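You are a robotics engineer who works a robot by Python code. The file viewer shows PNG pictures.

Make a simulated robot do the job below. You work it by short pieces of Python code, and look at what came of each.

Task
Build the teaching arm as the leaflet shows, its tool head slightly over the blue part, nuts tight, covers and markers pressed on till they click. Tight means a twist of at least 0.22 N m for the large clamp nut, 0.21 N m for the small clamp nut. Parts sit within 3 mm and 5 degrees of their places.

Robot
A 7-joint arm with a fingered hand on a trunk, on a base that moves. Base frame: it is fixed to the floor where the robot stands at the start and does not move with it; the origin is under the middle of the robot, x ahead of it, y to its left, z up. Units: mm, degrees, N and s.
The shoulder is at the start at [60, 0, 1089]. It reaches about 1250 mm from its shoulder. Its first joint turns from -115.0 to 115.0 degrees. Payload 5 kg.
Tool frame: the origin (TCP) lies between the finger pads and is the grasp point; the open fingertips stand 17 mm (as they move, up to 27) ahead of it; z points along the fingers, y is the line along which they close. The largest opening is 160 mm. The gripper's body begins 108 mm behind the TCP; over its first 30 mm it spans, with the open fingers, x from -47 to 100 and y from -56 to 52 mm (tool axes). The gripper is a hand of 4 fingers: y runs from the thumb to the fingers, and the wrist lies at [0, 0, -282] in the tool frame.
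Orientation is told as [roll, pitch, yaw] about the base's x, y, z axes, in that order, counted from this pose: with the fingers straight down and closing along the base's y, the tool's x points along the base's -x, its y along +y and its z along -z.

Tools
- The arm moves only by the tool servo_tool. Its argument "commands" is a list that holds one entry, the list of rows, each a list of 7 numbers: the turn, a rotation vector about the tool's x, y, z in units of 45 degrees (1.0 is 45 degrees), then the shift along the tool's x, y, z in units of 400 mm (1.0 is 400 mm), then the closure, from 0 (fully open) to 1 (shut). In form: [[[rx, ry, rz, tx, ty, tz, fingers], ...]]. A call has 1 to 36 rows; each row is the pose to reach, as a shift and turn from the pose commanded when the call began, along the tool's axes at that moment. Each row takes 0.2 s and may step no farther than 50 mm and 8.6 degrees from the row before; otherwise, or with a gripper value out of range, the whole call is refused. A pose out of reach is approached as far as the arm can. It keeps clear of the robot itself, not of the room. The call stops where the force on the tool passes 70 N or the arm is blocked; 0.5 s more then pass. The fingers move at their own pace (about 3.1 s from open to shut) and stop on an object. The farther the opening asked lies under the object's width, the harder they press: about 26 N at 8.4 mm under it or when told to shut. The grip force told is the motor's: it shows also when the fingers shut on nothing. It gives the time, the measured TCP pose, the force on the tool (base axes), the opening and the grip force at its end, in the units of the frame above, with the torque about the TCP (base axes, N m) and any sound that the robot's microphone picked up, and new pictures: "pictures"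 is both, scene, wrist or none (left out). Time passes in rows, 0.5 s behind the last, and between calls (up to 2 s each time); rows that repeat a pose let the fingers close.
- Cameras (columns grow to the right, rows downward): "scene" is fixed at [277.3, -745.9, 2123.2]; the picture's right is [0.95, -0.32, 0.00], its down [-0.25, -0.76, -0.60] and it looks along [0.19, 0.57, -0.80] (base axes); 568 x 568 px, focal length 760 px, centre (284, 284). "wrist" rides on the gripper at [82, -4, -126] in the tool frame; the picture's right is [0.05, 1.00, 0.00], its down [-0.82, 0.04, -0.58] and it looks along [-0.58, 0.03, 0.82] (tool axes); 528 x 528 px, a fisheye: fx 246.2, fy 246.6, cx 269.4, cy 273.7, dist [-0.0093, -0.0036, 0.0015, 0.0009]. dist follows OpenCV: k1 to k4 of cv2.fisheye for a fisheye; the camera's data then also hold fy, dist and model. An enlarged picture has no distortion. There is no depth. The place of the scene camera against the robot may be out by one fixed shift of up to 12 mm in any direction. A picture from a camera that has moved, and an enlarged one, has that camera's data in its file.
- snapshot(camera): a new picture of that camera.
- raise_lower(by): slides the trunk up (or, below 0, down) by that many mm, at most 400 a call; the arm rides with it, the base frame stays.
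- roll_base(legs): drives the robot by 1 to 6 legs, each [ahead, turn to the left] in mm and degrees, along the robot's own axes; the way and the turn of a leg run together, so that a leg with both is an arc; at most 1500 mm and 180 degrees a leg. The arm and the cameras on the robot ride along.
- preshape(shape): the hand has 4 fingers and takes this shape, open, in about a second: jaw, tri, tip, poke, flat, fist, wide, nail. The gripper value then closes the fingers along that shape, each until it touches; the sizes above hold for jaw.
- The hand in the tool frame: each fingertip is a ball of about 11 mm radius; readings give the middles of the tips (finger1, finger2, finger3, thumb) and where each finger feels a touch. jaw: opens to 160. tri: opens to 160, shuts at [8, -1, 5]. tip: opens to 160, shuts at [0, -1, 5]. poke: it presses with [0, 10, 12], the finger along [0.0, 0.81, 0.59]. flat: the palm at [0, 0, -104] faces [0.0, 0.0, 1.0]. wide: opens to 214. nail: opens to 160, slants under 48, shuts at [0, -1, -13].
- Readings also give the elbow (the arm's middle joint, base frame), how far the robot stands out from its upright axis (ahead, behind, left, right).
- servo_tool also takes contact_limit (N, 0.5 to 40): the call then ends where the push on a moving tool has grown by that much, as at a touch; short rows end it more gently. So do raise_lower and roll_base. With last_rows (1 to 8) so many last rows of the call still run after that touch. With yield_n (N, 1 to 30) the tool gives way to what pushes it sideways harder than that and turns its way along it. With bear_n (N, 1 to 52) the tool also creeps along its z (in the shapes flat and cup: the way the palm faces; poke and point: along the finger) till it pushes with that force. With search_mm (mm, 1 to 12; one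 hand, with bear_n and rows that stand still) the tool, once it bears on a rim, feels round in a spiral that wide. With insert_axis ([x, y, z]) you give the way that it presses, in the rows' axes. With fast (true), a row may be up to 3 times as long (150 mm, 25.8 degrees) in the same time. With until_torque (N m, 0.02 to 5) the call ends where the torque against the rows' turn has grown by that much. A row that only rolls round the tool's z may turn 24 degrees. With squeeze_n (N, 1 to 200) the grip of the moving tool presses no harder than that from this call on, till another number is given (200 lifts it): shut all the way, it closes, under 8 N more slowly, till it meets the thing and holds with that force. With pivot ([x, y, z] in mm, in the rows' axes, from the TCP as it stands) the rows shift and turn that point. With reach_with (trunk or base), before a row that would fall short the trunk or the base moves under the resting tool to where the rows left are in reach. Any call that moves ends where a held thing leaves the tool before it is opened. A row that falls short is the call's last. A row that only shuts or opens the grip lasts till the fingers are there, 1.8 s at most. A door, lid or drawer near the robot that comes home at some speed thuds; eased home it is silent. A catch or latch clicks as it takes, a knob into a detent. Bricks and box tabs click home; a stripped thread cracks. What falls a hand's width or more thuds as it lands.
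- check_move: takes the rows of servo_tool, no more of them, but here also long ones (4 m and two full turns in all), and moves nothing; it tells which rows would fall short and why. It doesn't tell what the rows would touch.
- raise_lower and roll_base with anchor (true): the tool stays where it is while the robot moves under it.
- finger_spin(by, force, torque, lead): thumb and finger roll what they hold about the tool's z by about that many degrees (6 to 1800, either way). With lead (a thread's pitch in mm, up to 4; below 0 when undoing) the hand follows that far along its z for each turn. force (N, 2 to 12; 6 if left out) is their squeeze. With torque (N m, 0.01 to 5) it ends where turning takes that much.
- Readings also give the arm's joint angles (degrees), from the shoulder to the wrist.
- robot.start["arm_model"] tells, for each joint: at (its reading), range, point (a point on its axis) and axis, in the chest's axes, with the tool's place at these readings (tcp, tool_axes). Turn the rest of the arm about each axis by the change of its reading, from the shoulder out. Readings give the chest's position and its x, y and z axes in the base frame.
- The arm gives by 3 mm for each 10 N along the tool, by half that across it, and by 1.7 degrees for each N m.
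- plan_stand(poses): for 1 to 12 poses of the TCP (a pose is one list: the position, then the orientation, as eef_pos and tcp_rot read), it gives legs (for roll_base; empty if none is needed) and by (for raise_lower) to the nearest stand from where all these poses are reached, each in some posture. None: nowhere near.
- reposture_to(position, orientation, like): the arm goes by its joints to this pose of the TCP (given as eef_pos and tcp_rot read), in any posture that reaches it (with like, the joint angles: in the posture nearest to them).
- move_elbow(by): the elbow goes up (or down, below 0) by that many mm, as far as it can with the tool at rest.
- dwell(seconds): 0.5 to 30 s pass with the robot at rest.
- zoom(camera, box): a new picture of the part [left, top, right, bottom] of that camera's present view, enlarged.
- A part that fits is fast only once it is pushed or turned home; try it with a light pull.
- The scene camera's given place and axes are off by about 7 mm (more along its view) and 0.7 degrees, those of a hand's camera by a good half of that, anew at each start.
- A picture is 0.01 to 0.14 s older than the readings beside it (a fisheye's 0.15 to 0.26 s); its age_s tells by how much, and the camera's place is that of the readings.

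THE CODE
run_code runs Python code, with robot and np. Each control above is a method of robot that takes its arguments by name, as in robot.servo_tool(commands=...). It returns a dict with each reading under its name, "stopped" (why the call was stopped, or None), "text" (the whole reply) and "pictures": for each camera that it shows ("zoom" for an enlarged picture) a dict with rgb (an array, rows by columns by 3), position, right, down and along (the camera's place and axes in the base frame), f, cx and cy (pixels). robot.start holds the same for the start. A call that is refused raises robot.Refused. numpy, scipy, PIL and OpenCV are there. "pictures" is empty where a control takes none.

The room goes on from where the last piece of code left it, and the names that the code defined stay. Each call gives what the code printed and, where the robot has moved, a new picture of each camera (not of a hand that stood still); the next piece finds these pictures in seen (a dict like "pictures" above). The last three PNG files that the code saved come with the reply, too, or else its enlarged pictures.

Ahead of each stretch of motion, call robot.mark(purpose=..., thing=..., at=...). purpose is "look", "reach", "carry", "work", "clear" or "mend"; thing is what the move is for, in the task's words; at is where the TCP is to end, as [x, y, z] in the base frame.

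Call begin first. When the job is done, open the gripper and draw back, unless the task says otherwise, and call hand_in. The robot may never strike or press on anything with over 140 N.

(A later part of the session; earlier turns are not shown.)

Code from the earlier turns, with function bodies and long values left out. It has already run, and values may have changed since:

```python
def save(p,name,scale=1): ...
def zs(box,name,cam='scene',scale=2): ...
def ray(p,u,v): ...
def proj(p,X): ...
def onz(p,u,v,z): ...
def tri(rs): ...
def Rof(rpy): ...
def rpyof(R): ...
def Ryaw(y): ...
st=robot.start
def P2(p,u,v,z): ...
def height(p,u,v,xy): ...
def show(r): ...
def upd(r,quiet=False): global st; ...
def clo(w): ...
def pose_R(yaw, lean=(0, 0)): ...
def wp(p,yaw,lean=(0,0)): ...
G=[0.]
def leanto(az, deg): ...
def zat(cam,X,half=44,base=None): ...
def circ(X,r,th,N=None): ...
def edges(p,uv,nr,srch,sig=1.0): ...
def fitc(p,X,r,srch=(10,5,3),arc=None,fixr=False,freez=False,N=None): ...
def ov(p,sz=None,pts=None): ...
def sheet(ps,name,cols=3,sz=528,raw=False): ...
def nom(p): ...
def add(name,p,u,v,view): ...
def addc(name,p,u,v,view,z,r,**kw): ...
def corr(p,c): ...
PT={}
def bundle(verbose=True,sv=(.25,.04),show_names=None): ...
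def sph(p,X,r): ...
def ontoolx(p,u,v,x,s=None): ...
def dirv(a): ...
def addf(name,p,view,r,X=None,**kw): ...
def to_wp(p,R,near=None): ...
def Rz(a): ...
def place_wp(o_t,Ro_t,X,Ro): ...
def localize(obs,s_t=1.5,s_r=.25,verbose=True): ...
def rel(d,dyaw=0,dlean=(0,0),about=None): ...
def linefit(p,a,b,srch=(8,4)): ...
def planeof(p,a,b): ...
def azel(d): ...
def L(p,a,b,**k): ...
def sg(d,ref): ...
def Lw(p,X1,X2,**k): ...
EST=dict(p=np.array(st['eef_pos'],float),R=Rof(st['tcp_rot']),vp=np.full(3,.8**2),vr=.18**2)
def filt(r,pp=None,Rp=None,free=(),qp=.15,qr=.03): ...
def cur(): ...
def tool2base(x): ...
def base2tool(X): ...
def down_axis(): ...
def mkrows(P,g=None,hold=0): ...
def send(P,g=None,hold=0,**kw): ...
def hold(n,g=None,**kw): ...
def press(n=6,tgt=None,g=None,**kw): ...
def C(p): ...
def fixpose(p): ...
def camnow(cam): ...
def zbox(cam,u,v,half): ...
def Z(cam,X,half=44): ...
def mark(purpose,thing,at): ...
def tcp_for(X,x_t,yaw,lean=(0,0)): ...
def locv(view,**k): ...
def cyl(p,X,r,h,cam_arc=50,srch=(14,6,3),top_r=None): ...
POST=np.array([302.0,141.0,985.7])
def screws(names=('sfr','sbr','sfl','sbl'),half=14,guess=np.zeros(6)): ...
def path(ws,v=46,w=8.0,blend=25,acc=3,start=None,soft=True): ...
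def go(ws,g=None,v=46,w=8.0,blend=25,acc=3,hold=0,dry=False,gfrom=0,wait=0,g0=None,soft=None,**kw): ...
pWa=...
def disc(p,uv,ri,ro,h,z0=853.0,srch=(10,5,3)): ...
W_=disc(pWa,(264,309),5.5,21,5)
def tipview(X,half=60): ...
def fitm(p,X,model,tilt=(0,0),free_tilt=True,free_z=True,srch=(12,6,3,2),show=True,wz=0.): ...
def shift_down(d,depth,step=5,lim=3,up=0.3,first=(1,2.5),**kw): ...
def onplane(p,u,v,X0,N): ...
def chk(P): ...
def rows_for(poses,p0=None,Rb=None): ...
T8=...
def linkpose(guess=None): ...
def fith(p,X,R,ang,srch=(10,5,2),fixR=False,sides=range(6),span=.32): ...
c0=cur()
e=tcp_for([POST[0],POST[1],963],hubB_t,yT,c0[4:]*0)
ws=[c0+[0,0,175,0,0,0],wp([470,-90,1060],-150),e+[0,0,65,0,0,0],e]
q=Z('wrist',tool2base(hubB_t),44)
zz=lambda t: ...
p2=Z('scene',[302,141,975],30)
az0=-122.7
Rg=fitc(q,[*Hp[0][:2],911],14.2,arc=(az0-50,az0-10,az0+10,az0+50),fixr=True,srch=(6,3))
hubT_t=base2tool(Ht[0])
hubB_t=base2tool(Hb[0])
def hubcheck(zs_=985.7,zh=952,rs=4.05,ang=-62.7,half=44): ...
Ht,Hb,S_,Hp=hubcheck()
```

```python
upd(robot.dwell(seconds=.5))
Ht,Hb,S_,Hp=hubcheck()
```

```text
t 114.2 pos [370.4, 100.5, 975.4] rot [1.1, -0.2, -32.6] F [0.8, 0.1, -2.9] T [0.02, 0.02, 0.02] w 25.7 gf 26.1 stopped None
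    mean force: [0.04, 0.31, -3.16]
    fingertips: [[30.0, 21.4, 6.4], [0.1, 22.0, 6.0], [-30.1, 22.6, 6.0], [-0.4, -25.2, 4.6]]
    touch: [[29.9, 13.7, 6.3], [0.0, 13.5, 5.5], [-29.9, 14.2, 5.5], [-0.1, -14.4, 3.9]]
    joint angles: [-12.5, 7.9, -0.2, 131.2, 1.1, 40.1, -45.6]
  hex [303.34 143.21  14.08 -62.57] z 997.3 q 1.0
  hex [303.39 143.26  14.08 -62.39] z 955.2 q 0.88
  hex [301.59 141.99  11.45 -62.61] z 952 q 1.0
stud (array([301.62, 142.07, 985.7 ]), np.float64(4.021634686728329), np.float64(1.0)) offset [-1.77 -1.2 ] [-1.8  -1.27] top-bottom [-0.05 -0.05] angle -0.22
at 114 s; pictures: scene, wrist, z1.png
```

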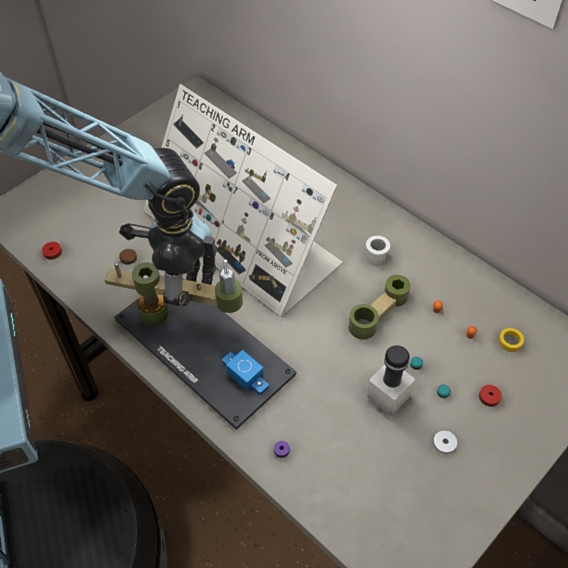

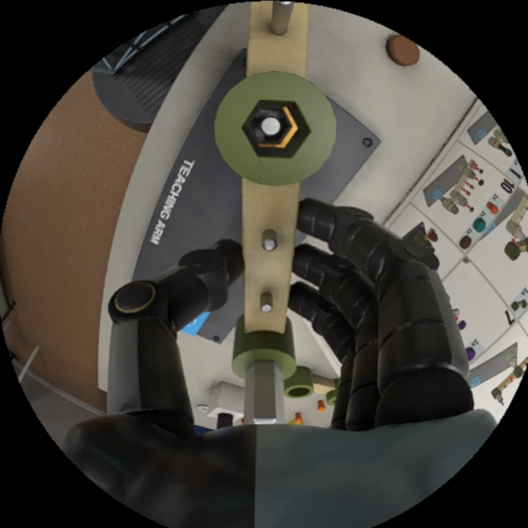

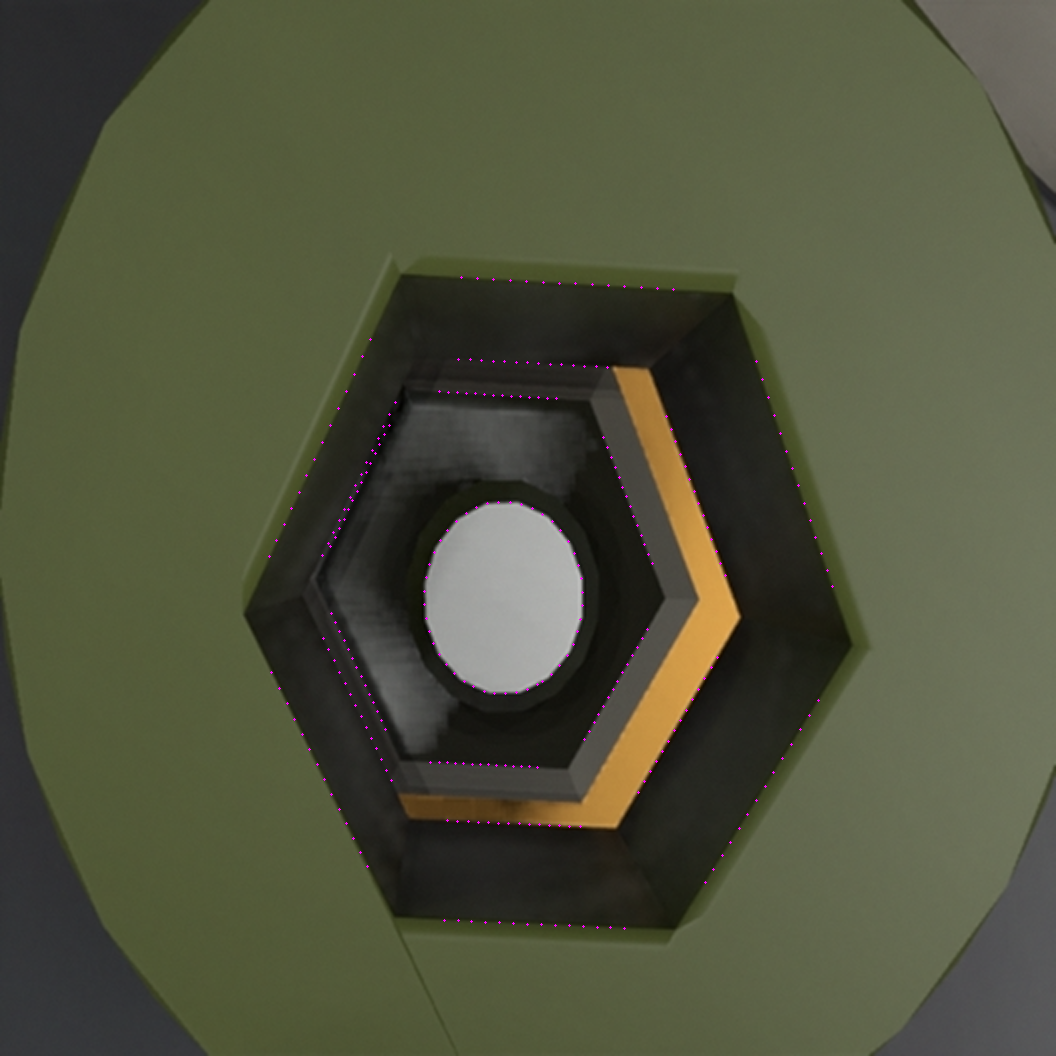

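```python
upd(robot.dwell(seconds=.7),quiet=True);print(st['eef_pos'],st['chest position'],st['robot x, y, heading'])
Ht,Hb,S_,Hp=hubcheck()
```

```text
[370.4, 100.5, 975.4] [-127.3, -0.6, 1089.0] [-125.6, 0.2, 0.0]
  hex [303.34 143.21  14.08 -62.55] z 997.3 q 1.0
  hex [303.39 143.26  14.08 -62.35] z 955.2 q 0.88
  hex [301.63 142.05  11.45 -62.63] z 952 q 0.99
stud (array([301.66, 142.14, 985.7 ]), np.float64(4.0228719654136835), np.float64(1.0)) offset [-1.72 -1.12] [-1.76 -1.21] top-bottom [-0.04 -0.05] angle -0.28
at 115 s; pictures: scene, wrist, z1.png
```

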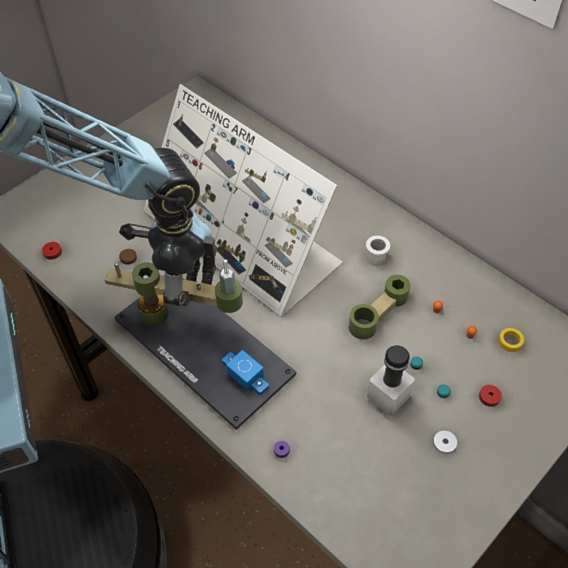

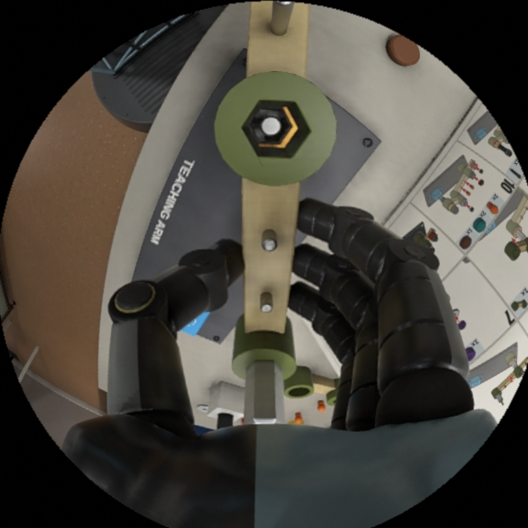

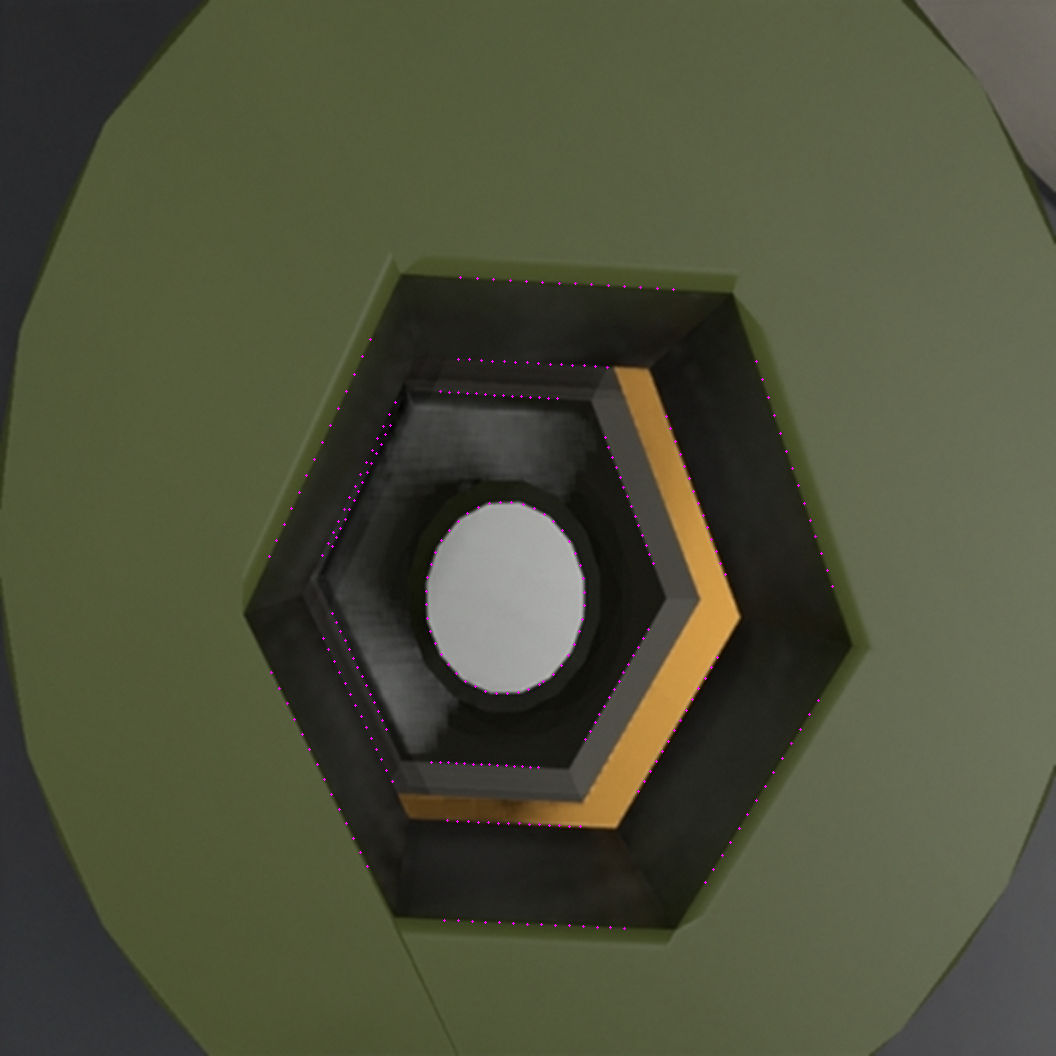

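```python
mark('work','long link',[368,99,931])
r=shift_down([-1.74,-1.17],48,lim=4,up=0,first=(.5,1.5,3,5,8),step=4.5)
q=Z('wrist',tool2base(hubB_t),50);p2=Z('scene',[302,141,EST['p'][2]],30);sheet([q,p2],'z1.png',cols=2,sz=700)
```

```text
t 118.8 pos [367.7, 100.6, 930.7] rot [0.9, -0.1, -32.7] F [0.7, 0.1, -0.5] T [0.02, 0.01, -0.02] w 26.2 gf 26.1 stopped stopped in row 16: the force on the tool changed by as much as was asked; the commanded pose now lies on the row's line, as far along as the tool got
    fingertips: [[30.0, 21.4, 6.4], [0.1, 22.0, 6.0], [-30.1, 22.6, 6.0], [-0.4, -25.2, 4.6]]
    touch: [[30.3, 15.0, 6.3], [0.4, 15.2, 6.4], [-30.3, 15.5, 6.2], [-0.3, -15.2, 3.2]]
    joint angles: [-12.2, 12.1, 0.0, 133.3, 1.2, 33.8, -45.8]
    joints allow a turn about the tool's z of: [280.0, -190.0]
    stopped in row 16: the force on the tool changed by as much as was asked; the commanded pose now lies on the row's line, as far along as the tool got
   est [367.8   99.87 930.7 ] innov [-0.14  1.05 -0.  ] [-0.01  0.14 -0.04]
at 119 s; pictures: scene, wrist, z1.png
```

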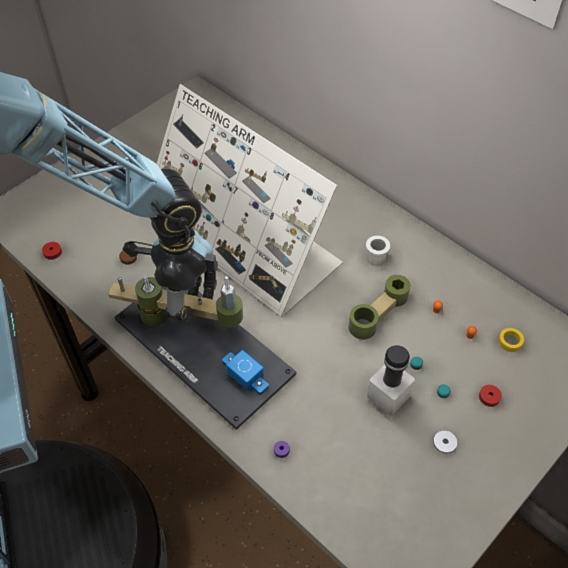

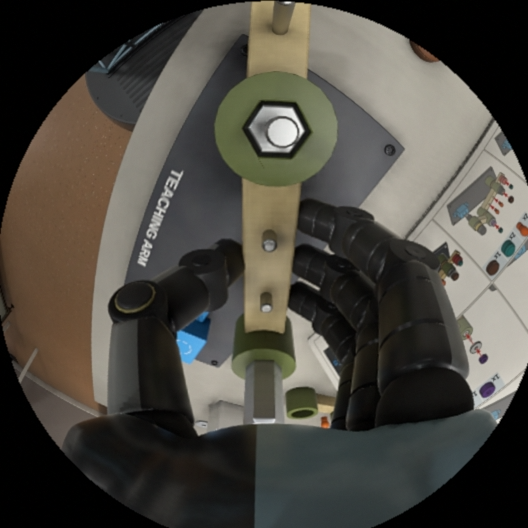

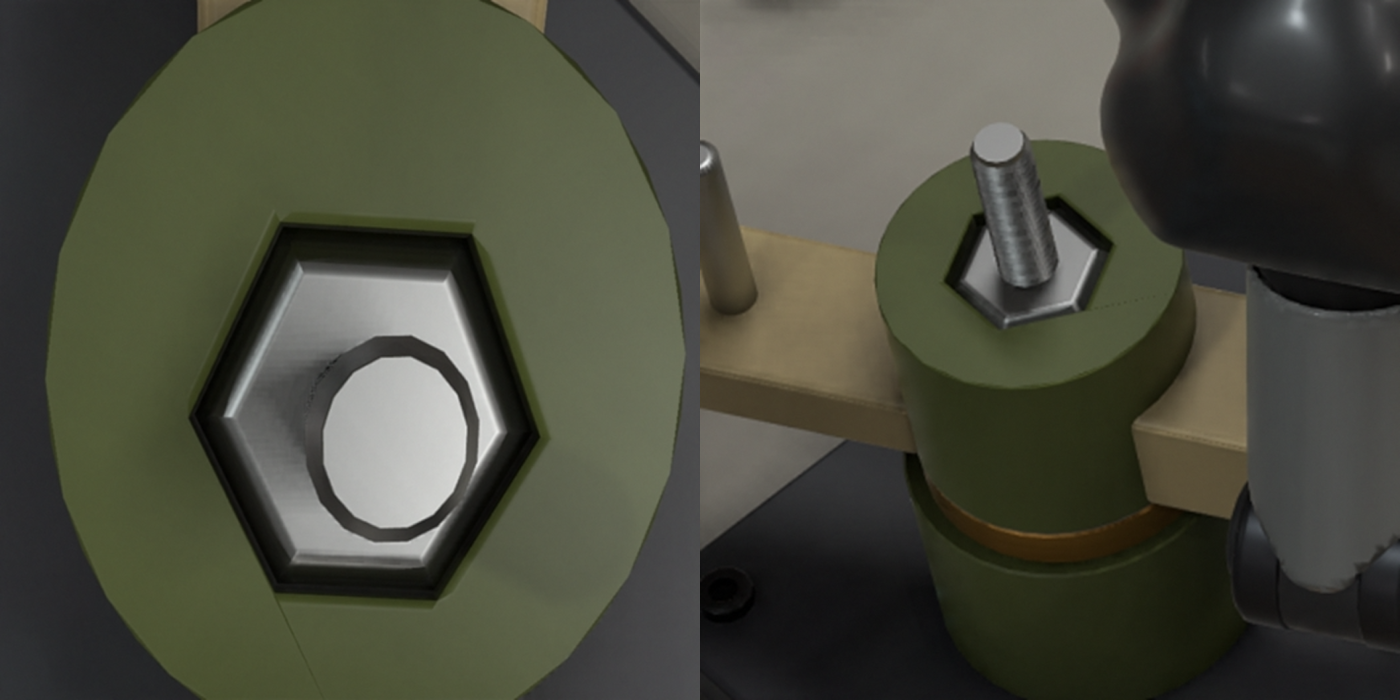

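```python
for p,X in [(T8['washer'],PT['washer']),(pWa,W_[0])]:
    p=C(p);p['_ov']=[];X=np.array([X[0],X[1],858.]);az=np.degrees(np.arctan2(*(p['position']-X)[[1,0]]))
    a=fitc(p,X,20.6,arc=(az+95,az+265),srch=(6,3,2));b=fitc(p,a[0],5.6,arc=(az-85,az+85),srch=(4,2));c=fitc(p,a[0]-[0,0,5],a[1],arc=(az-70,az+70),fixr=True,srch=(8,4,2))
    tn=np.linalg.norm((p['position']-X)[:2])/(p['position']-X)[2]
    print(a,b,'thick',5+(c[0]-a[0])@dirv(az)/tn)
i4=zbox('scene',318,199,14);i7=zbox('scene',266,212,14)
sheet([i4,i7,T8['washer'],pWa],'z1.png',cols=2,raw=True)
```

```text
(array([ 729.3, -292.8,  858. ]), np.float64(20.49393540024958), np.float64(1.0)) (array([ 729.3, -292.8,  858. ]), np.float64(5.684204462702217), np.float64(1.0)) thick 7.276239731854794
(array([579.3, 597.1, 858. ]), np.float64(20.682064697715667), np.float64(0.9655172413793104)) (array([579.3, 597.3, 858. ]), np.float64(5.649814672610514), np.float64(1.0)) thick 4.6460751191030925
at 119 s; pictures: z1.png
```

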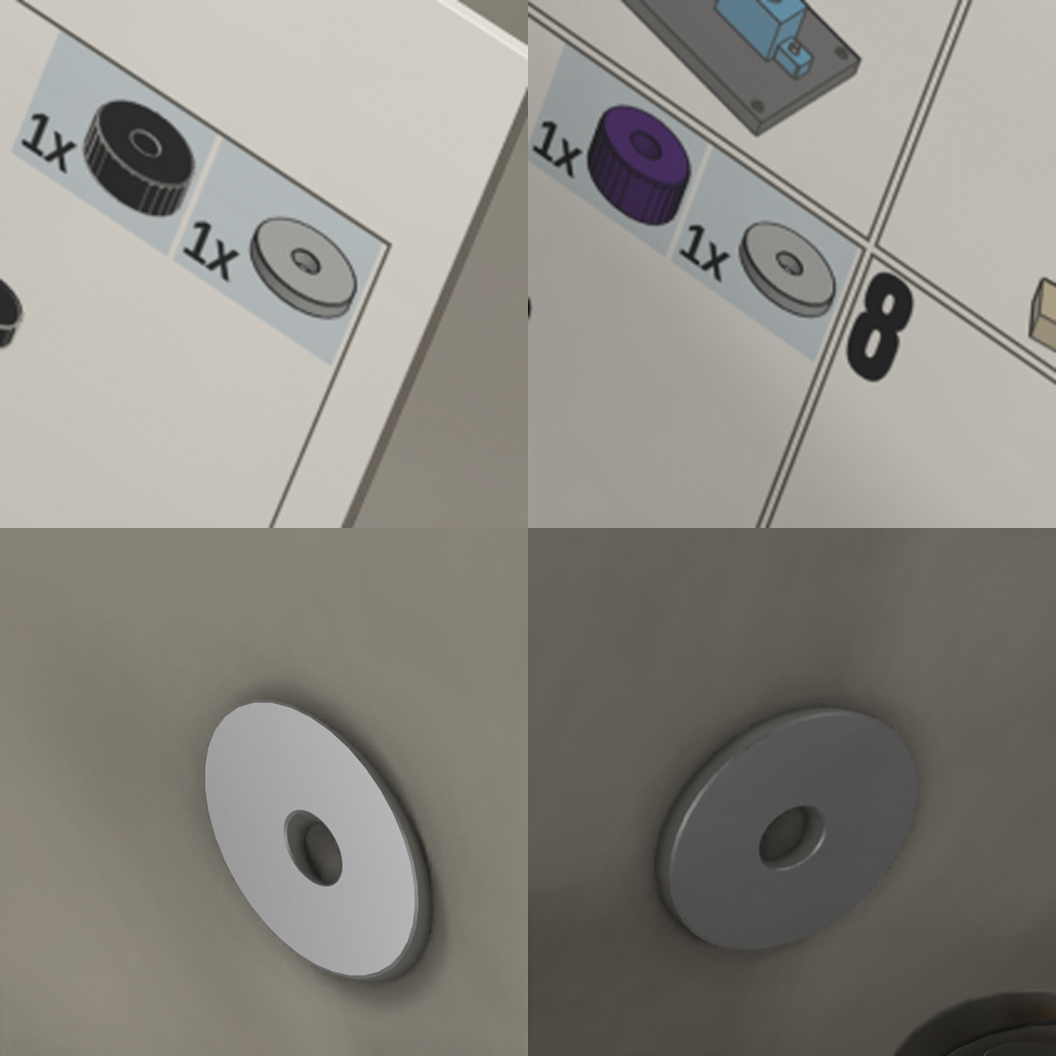

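```python
mark('clear','long link',[368,100,1060])
r=go([rel([0,0,130])],g=clo(52),wait=2,soft=False)
W2=np.array([729.2,-292.6,858.]);yW=-105
mark('reach','washer',[W2[0],W2[1],851])
upd(robot.preshape(shape='nail'),quiet=True);G[0]=0
e=tcp_for([W2[0],W2[1],874],[0,-1,0],yW)
r=go([wp([690,-262,1050],yW+8),e+[0,0,110,0,0,0],e],g=clo(44),blend=20)
upd(robot.dwell(seconds=.5),quiet=True)
WASH=[(5.67,0,(-75,75)),(20.55,-.2,(110,250))]
q=tipview(tool2base([0,0,10]),76);Xw,_,_=fitm(q,W2,WASH,free_tilt=False);save(ov(q),'z1.png')
```

```text
t 121.6 pos [370.5, 99.2, 1059.6] rot [1.2, -0.1, -32.7] F [-0.4, 0.0, -0.3] T [-0.03, 0.04, -0.01] w 52.1 gf 0.1 stopped None
    fingertips: [[31.2, 36.1, 6.0], [-0.2, 37.3, 5.8], [-30.3, 37.2, 7.0], [0.4, -39.0, 3.7]]
    joint angles: [-11.8, 1.0, 0.3, 126.3, 0.8, 51.7, -45.5]
    joints allow a turn about the tool's z of: [210.0, -120.0]
   est [ 368.6    99.67 1060.12] innov [ 2.7  -0.67 -1.1 ] [ 0.25 -0.05 -0.03]
t 126.7 pos [730.2, -292.1, 876.1] rot [-0.2, -0.1, -104.7] F [0.3, -0.3, -0.7] T [-0.02, 0.0, 0.03] w 42.3 gf 0.1 stopped None
    fingertips: [[30.0, 125.0, -14.6], [0.2, 32.6, -12.4], [-29.6, 123.5, -13.4], [-0.1, -34.8, -14.4]]
    joint angles: [11.6, 55.0, -17.0, 65.6, 15.6, 61.6, -14.0]
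    joints allow a turn about the tool's z of: [210.0, -190.0]
   est [ 730.19 -292.36  875.43] innov [0.03 0.76 2.1 ] [-0.05  0.22  0.3 ]
  fit [ 731.14 -292.16  858.27] tilt [0. 0.] q 1.0 tool [ 0.46  0.89 17.15]
at 127 s; pictures: scene, wrist, z1.png
```

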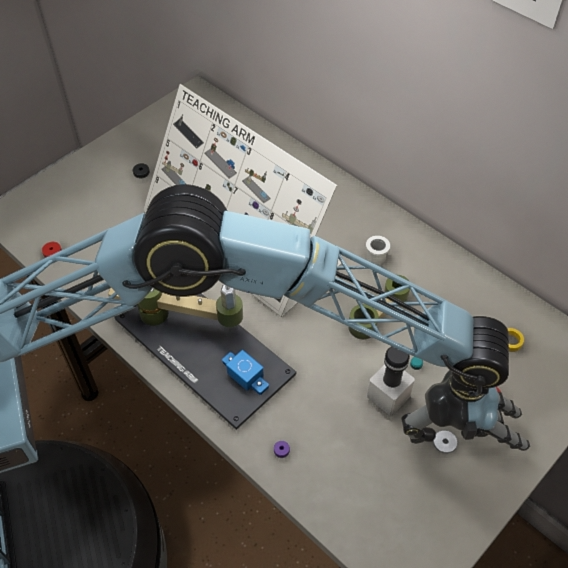

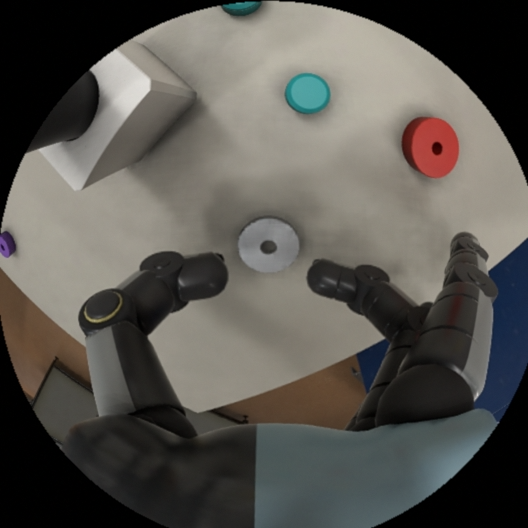

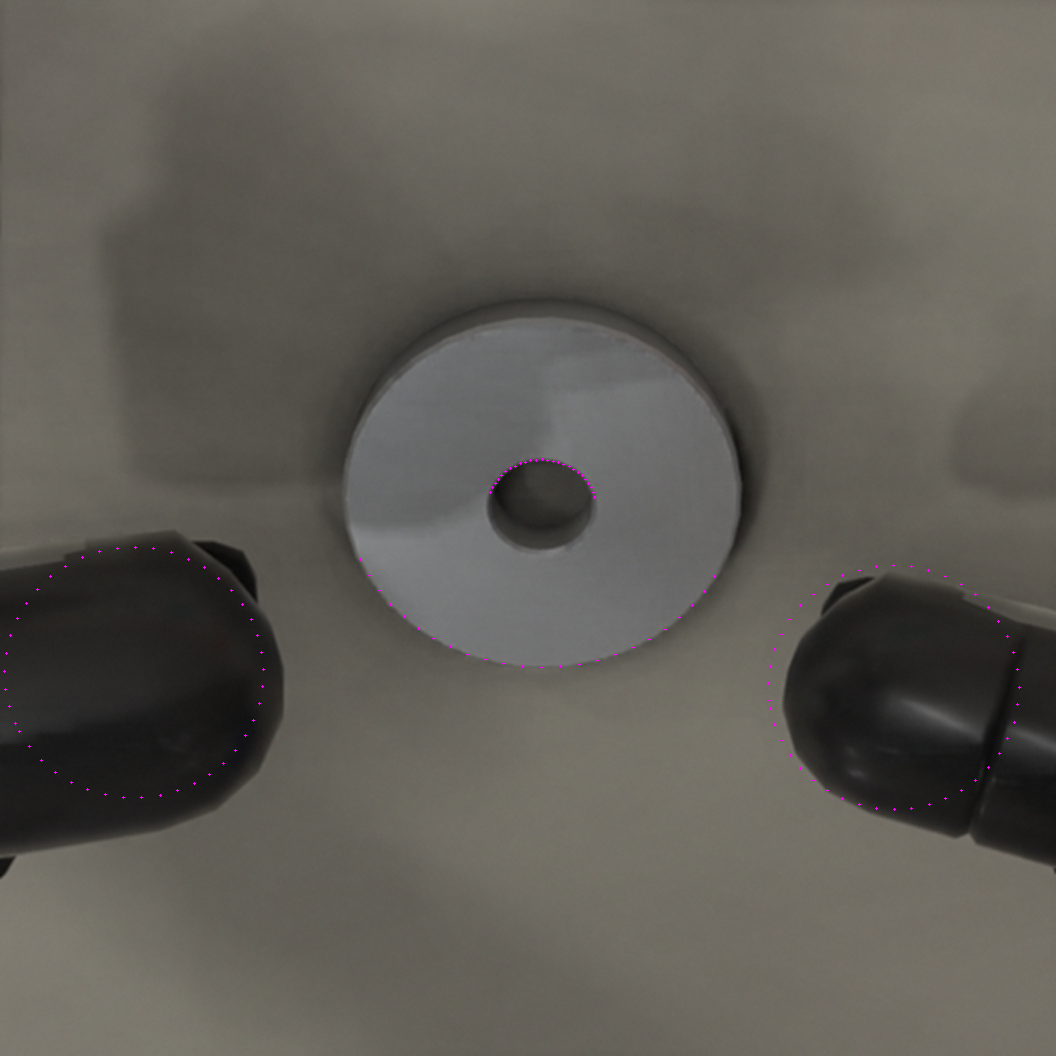

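```python
pT=Z('wrist',PT['teal'],36);pRd=Z('wrist',PT['red'],44);EST_T=dict(EST)
def pick_flat(X,yaw,lean=(0,0),x_t=(0.3,0.1,0),zt=852.3,sq=6,lift=24):
    e=tcp_for([X[0],X[1],zt+5],x_t,yaw,lean)
    r=go([e,e-[0,0,11,0,0,0]],v=4,acc=1,blend=0,contact_limit=3)
    if not r['stopped']: print('no touch');return r
    p0=EST['p'].copy();R0_=EST['R'].copy()
    r=send([cur()]*2,[G[0],1],bear_n=3,squeeze_n=sq)
    EST.update(p=p0-[0,0,.9],R=R0_);return r
r=pick_flat(Xw,yW)
q1=tipview(tool2base([0,0,0]),76)
mark('carry','washer',[302,141,953])
r=go([rel([0,0,26])],v=8,acc=1)
q=tipview(tool2base([0,0,0]),76);sheet([q1,q],'z1.png',cols=2,sz=700)
```

```text
t 129.6 pos [731.5, -293.2, 848.7] rot [-0.1, -0.1, -104.7] F [-0.3, 0.0, 1.1] T [-0.01, -0.05, -0.02] w 42.6 gf 0.1 stopped stopped in row 8: the force on the tool changed by as much as was asked; the commanded pose now lies on the row's line, as far along as the tool got
    fingertips: [[30.0, 125.0, -14.6], [0.2, 32.6, -12.4], [-29.6, 123.5, -13.4], [-0.1, -34.8, -14.4]]
    touch: [-, [1.2, 25.7, -1.0], -, -]
    joint angles: [11.8, 56.6, -16.5, 66.0, 15.8, 59.6, -14.2]
    joints allow a turn about the tool's z of: [210.0, -190.0]
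    stopped in row 8: the force on the tool changed by as much as was asked; the commanded pose now lies on the row's line, as far along as the tool got
   est [ 731.19 -292.74  848.7 ] innov [ 0.53 -0.78 -0.  ] [-0.07  0.12  0.3 ]
t 131.1 pos [730.7, -293.1, 849.6] rot [0.6, -0.2, -104.6] F [2.1, -0.4, 5.3] T [-0.13, -0.51, 0.02] w 33.0 gf 5.2 stopped None
    mean force: [0.68, -0.24, 2.78]
    fingertips: [[29.7, 116.1, -7.9], [0.1, 26.3, -12.4], [-30.2, 115.6, -7.1], [-0.1, -28.1, -14.6]]
    touch: [[29.5, 115.9, 0.7], [-2.2, 19.2, -5.7], [-29.4, 116.2, 1.9], [5.4, -20.4, -3.5]]
    joint angles: [11.7, 56.2, -16.5, 66.6, 15.9, 58.7, -14.3]
    joints allow a turn about the tool's z of: [210.0, -190.0]
   est [ 731.04 -292.85  849.6 ] innov [-0.49 -0.36  0.9 ] [-0.33 -0.57  0.31]
t 132.7 pos [731.1, -291.2, 873.6] rot [-0.1, -0.2, -104.9] F [-0.5, 0.1, 0.5] T [0.01, 0.03, 0.0] w 30.3 gf 6.3 stopped None
    fingertips: [[29.9, 95.6, 4.1], [-0.3, 24.9, -11.9], [-29.7, 107.2, -2.4], [-0.1, -28.1, -14.6]]
    touch: [-, [-2.0, 18.5, -1.6], -, [1.5, -19.8, -2.0]]
    joint angles: [11.7, 55.1, -16.7, 65.6, 15.4, 61.5, -13.9]
    joints allow a turn about the tool's z of: [210.0, -190.0]
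   est [ 731.16 -292.34  873.7 ] innov [-0.09  1.54 -0.2 ] [-0.15  0.11  0.01]
at 133 s; pictures: scene, wrist, z1.png
```

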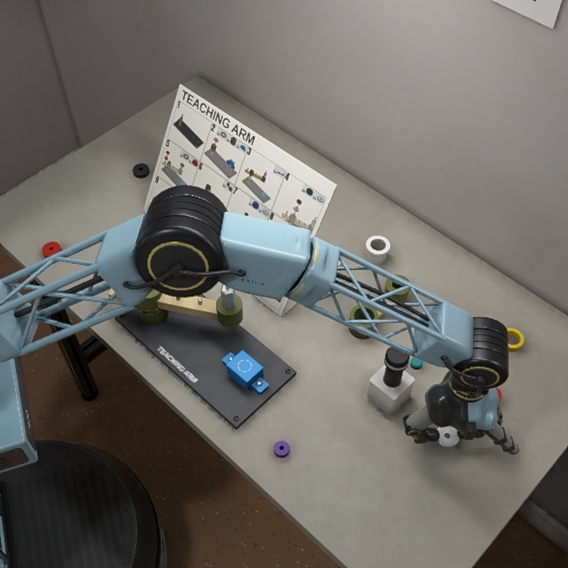

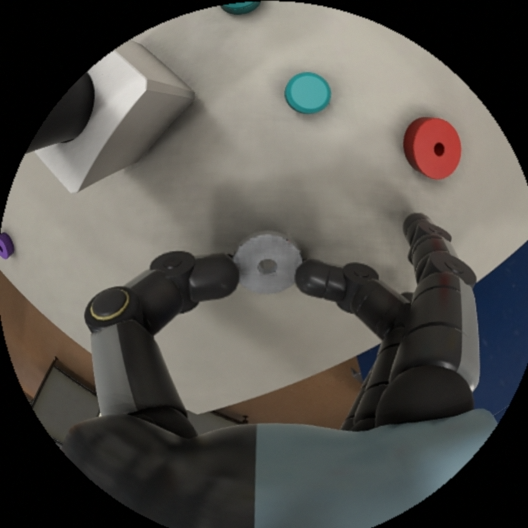

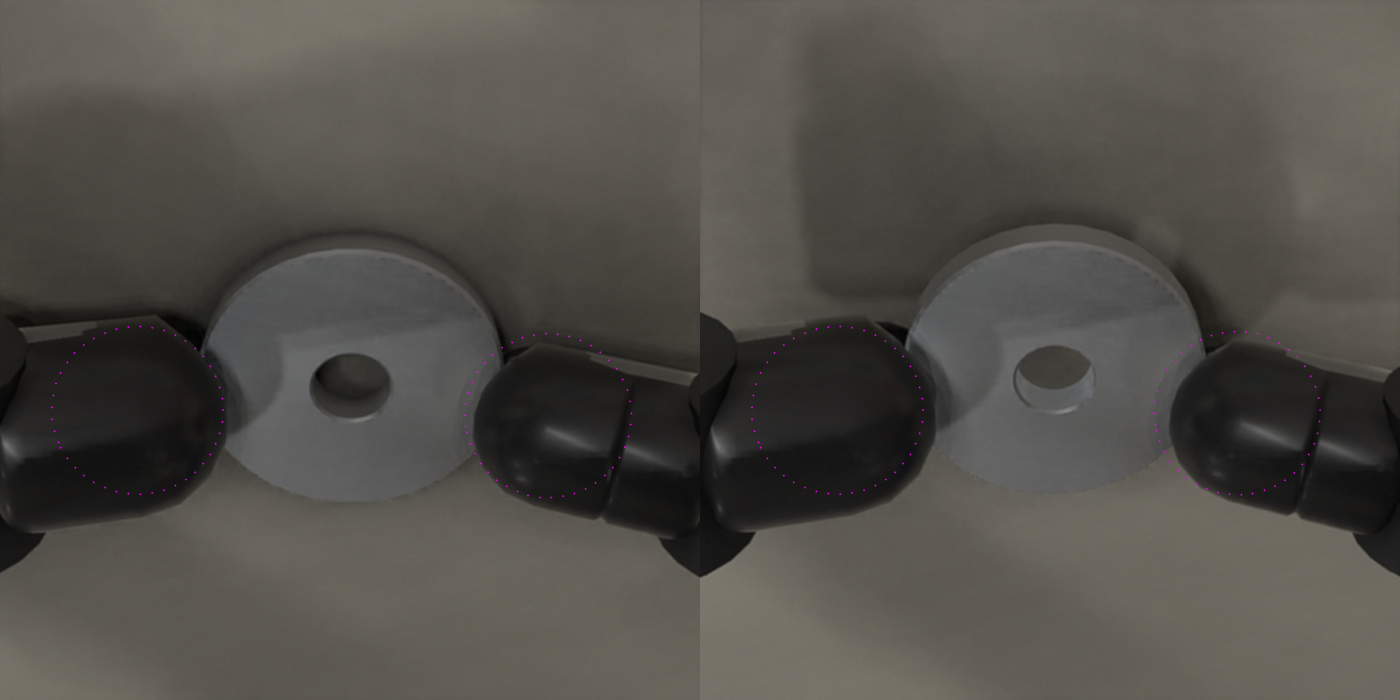

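```python
WASHH=[(5.65,0,(-70,70)),(5.65,-5,(125,235)),(20.55,-.2,(135,225)),(20.55,-4.9,(-55,55))]
q=Z('wrist',tool2base([0,0,-3]),50);Xw,tl,_=fitm(q,tool2base([1,0,-4]),WASHH);w_t=base2tool(Xw);qa=q
yP=-60;e=tcp_for([POST[0],POST[1],985.7+5+5],w_t,yP);c0=cur()
r=go([c0+[0,0,170,0,0,0],wp([520,-50,1080],-80),wp([e[0]+10,e[1]-8,1075],yP),e],blend=22)
upd(robot.dwell(seconds=.8),quiet=True)
q=Z('wrist',tool2base([0,0,12]),64);Xw,tl,_=fitm(q,tool2base(w_t),WASHH,srch=(6,3,2))
p2=Z('scene',[302,141,980],24)
sheet([qa,q,p2],'z1.png',sz=640)
```

```text
fit [ 732.2  -289.09  884.23] tilt [4.46 2.13] q 0.69 tool [  3.4    0.16 -10.54]
t 137.8 pos [301.9, 137.6, 985.8] rot [0.2, -0.1, -60.3] F [-0.4, -0.3, 4.0] T [0.0, 0.03, -0.01] w 30.4 gf 5.6 stopped None
    fingertips: [[29.9, 95.6, 4.1], [-0.3, 24.9, -11.9], [-29.7, 107.2, -2.4], [-0.4, -27.9, -14.2]]
    touch: [-, [-0.4, 19.2, -2.2], -, [0.4, -19.9, -2.5]]
    joint angles: [-20.0, 1.9, 0.2, 136.9, -0.1, 41.0, -9.3]
    joints allow a turn about the tool's z of: [180.0, -160.0]
   est [302.43 137.72 985.61] innov [-1.66 -0.38  0.64] [ 0.01 -0.22 -0.3 ]
  fit [301.17 140.7  995.97] tilt [0.77 3.1 ] q 0.87 tool [  3.21   0.41 -10.36]
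at 139 s; pictures: scene, wrist, z1.png
```

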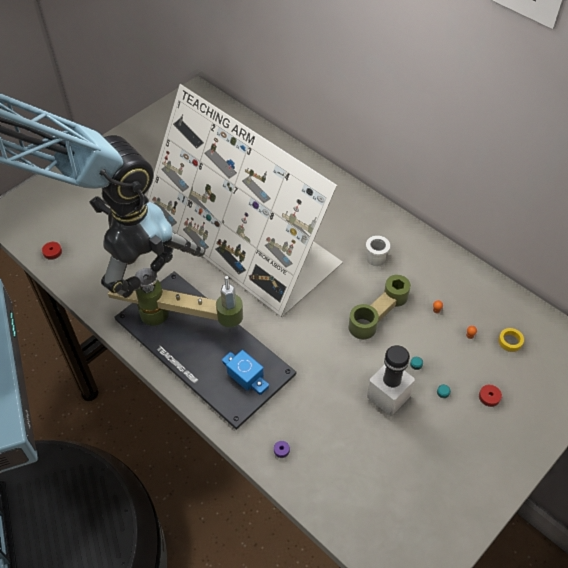

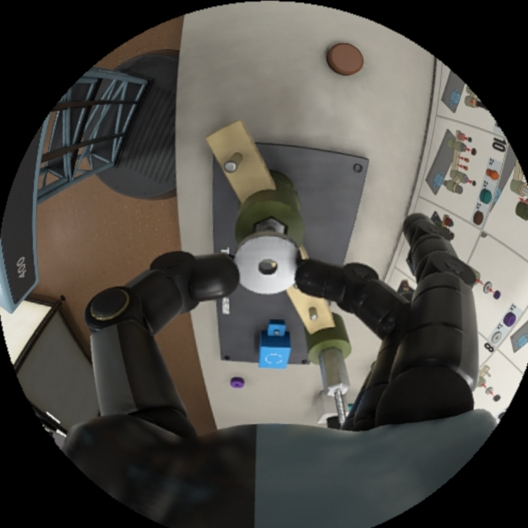

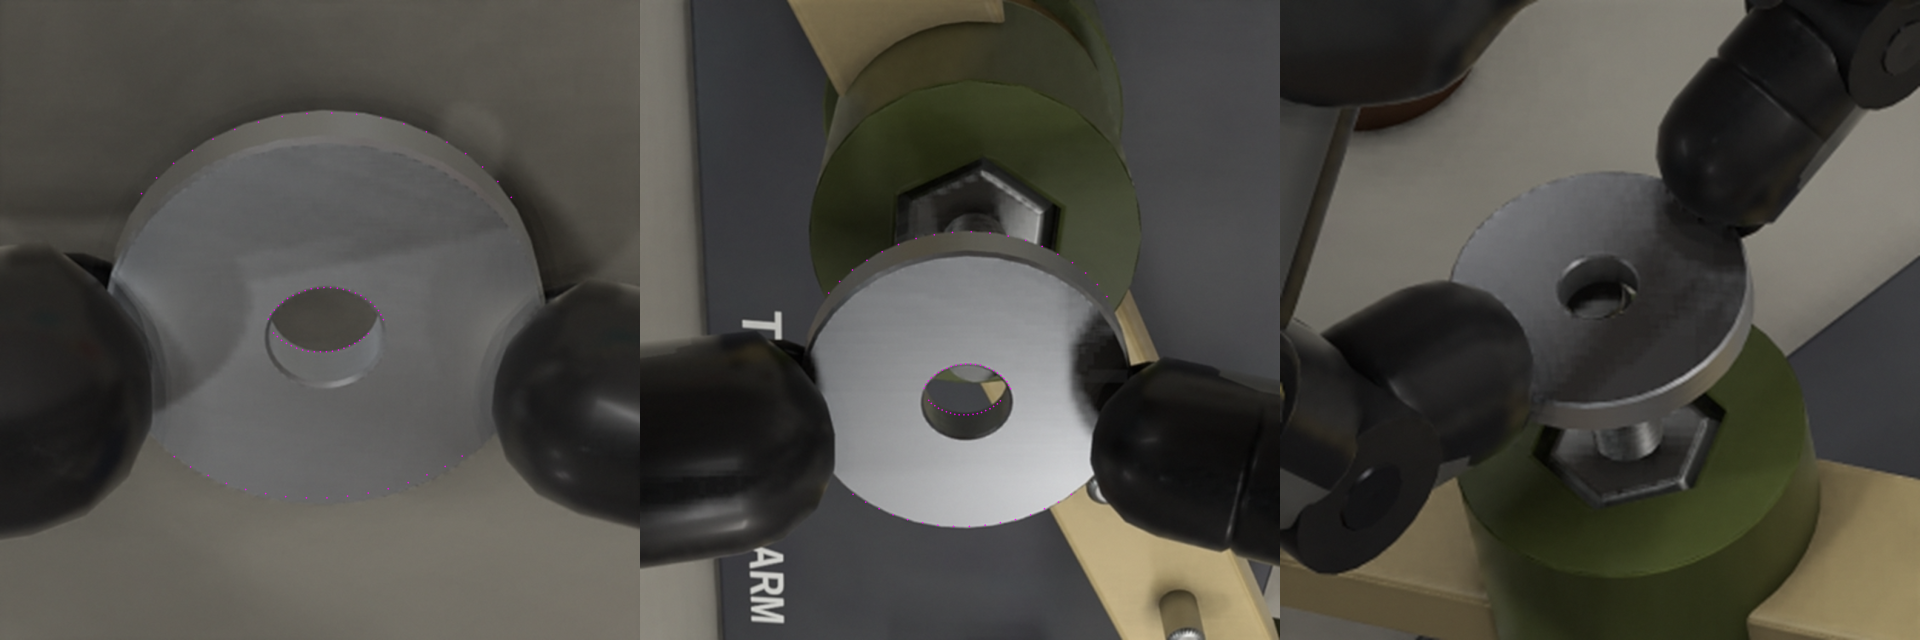

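```python
print(st['ft_force'],[l for l in st['text'].split('\n') if 'mean' in l])
q['_ov']=[]
WASHT=[(20.3,0,(-75,75)),(20.55,-.3,(130,230)),(5.65,0,(-70,70)),(5.8,0,(110,250))]
Xw,tl,_=fitm(q,tool2base([0.5,0.4,-6.5]),WASHT,srch=(5,3,2))
for rr in (20.3,20.55): print(rr,fitc(q,Xw-[0,0,5],rr,arc=(120-50,120+50),fixr=True,srch=(5,3)))
Xh,_,_=fitm(q,[302,141.5,953.2],[(24.85,0,(-105,105))],free_tilt=False,srch=(12,5,2))
Hp=fith(q,Xh-[0,0,1.2],11.4,-62.7,sides=[2,3],srch=(4,2),fixR=True)
Xw2,_,_=fitm(p2,Xw,[(20.5,-.2,(130,250)),(20.3,0,(-10,90)),(5.7,0,(0,357))],tilt=tl,free_tilt=False,free_z=False,srch=(14,6,3))
Xh2,_,_=fitm(p2,[302,141.5,953.2],[(24.85,0,(-70,130))],free_tilt=False,free_z=False,srch=(12,5,2))
sheet([q,p2],'z1.png',cols=2,sz=800)
```

```text
[0.3, 0.2, 4.0] ['mean force: [0.15, -0.13, 3.19]']
  fit [302.4  138.79 992.6 ] tilt [-1.19  1.59] q 0.99 tool [ 0.94  0.52 -6.99]
20.3 (array([302. , 139.4, 987.6]), 20.3, np.float64(0.8571428571428571))
20.55 (array([302.1, 139.2, 987.6]), 20.55, np.float64(0.8571428571428571))
  fit [301.63 142.24 955.58] tilt [0. 0.] q 0.88 tool [ 4.34  1.51 30.03]
  hex [301.55 142.65  11.4  -62.65] z 954.4 q 1.0
  fit [302.53 137.61 992.6 ] tilt [-1.19  1.59] q 0.48 tool [-0.15  0.04 -6.99]
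  fit [302.02 141.39 953.2 ] tilt [0. 0.] q 0.96 tool [ 3.41  1.43 32.41]
at 139 s; pictures: z1.png
```

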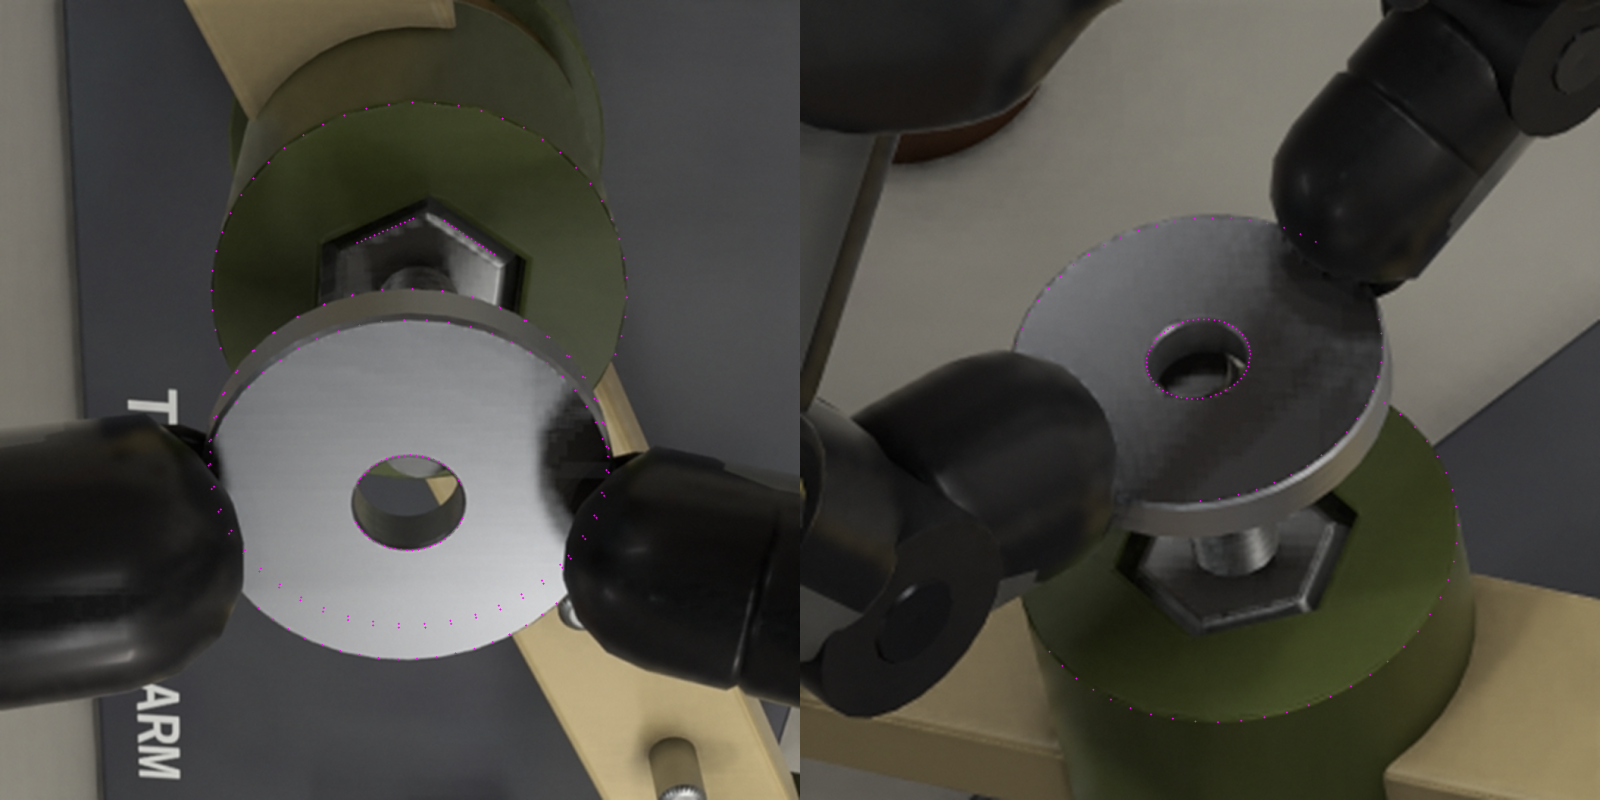

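```python
w_t=base2tool(Xw)
mark('work','washer',[302,141,953])
a=rel([0,0,2.2]);b=rel([-.5,2.8,2.2])
P=[a,(a+b)/2,b,b,b]+[b-[0,0,z,0,0,0] for z in (.5,1.5,3,5,8,12,17,22,27,31,34,37,39)]
r=send(P,contact_limit=3.5)
q=Z('wrist',tool2base([0,0,5]),60);p2=Z('scene',[302,141,EST['p'][2]],24);sheet([q,p2],'z1.png',cols=2,sz=700)
```

```text
t 142.8 pos [303.4, 143.1, 953.0] rot [0.1, -0.1, -60.3] F [-0.4, -0.3, 1.1] T [0.0, 0.03, 0.04] w 30.9 gf 6.3 stopped stopped in row 18: the force on the tool changed by as much as was asked; the commanded pose now lies on the row's line, as far along as the tool got
    fingertips: [[29.6, 93.2, 4.6], [0.5, 24.7, -13.0], [-29.8, 101.9, 1.0], [0.3, -28.9, -13.7]]
    touch: [-, [0.2, 18.7, -3.0], -, [0.2, -20.7, -3.2]]
    joint angles: [-20.1, 5.5, 0.5, 138.3, -0.2, 36.1, -8.7]
    joints allow a turn about the tool's z of: [180.0, -170.0]
    stopped in row 18: the force on the tool changed by as much as was asked; the commanded pose now lies on the row's line, as far along as the tool got
   est [302.55 141.61 953.  ] innov [1.47 2.58 0.  ] [-0.04 -0.04 -0.18]
at 143 s; pictures: scene, wrist, z1.png
```

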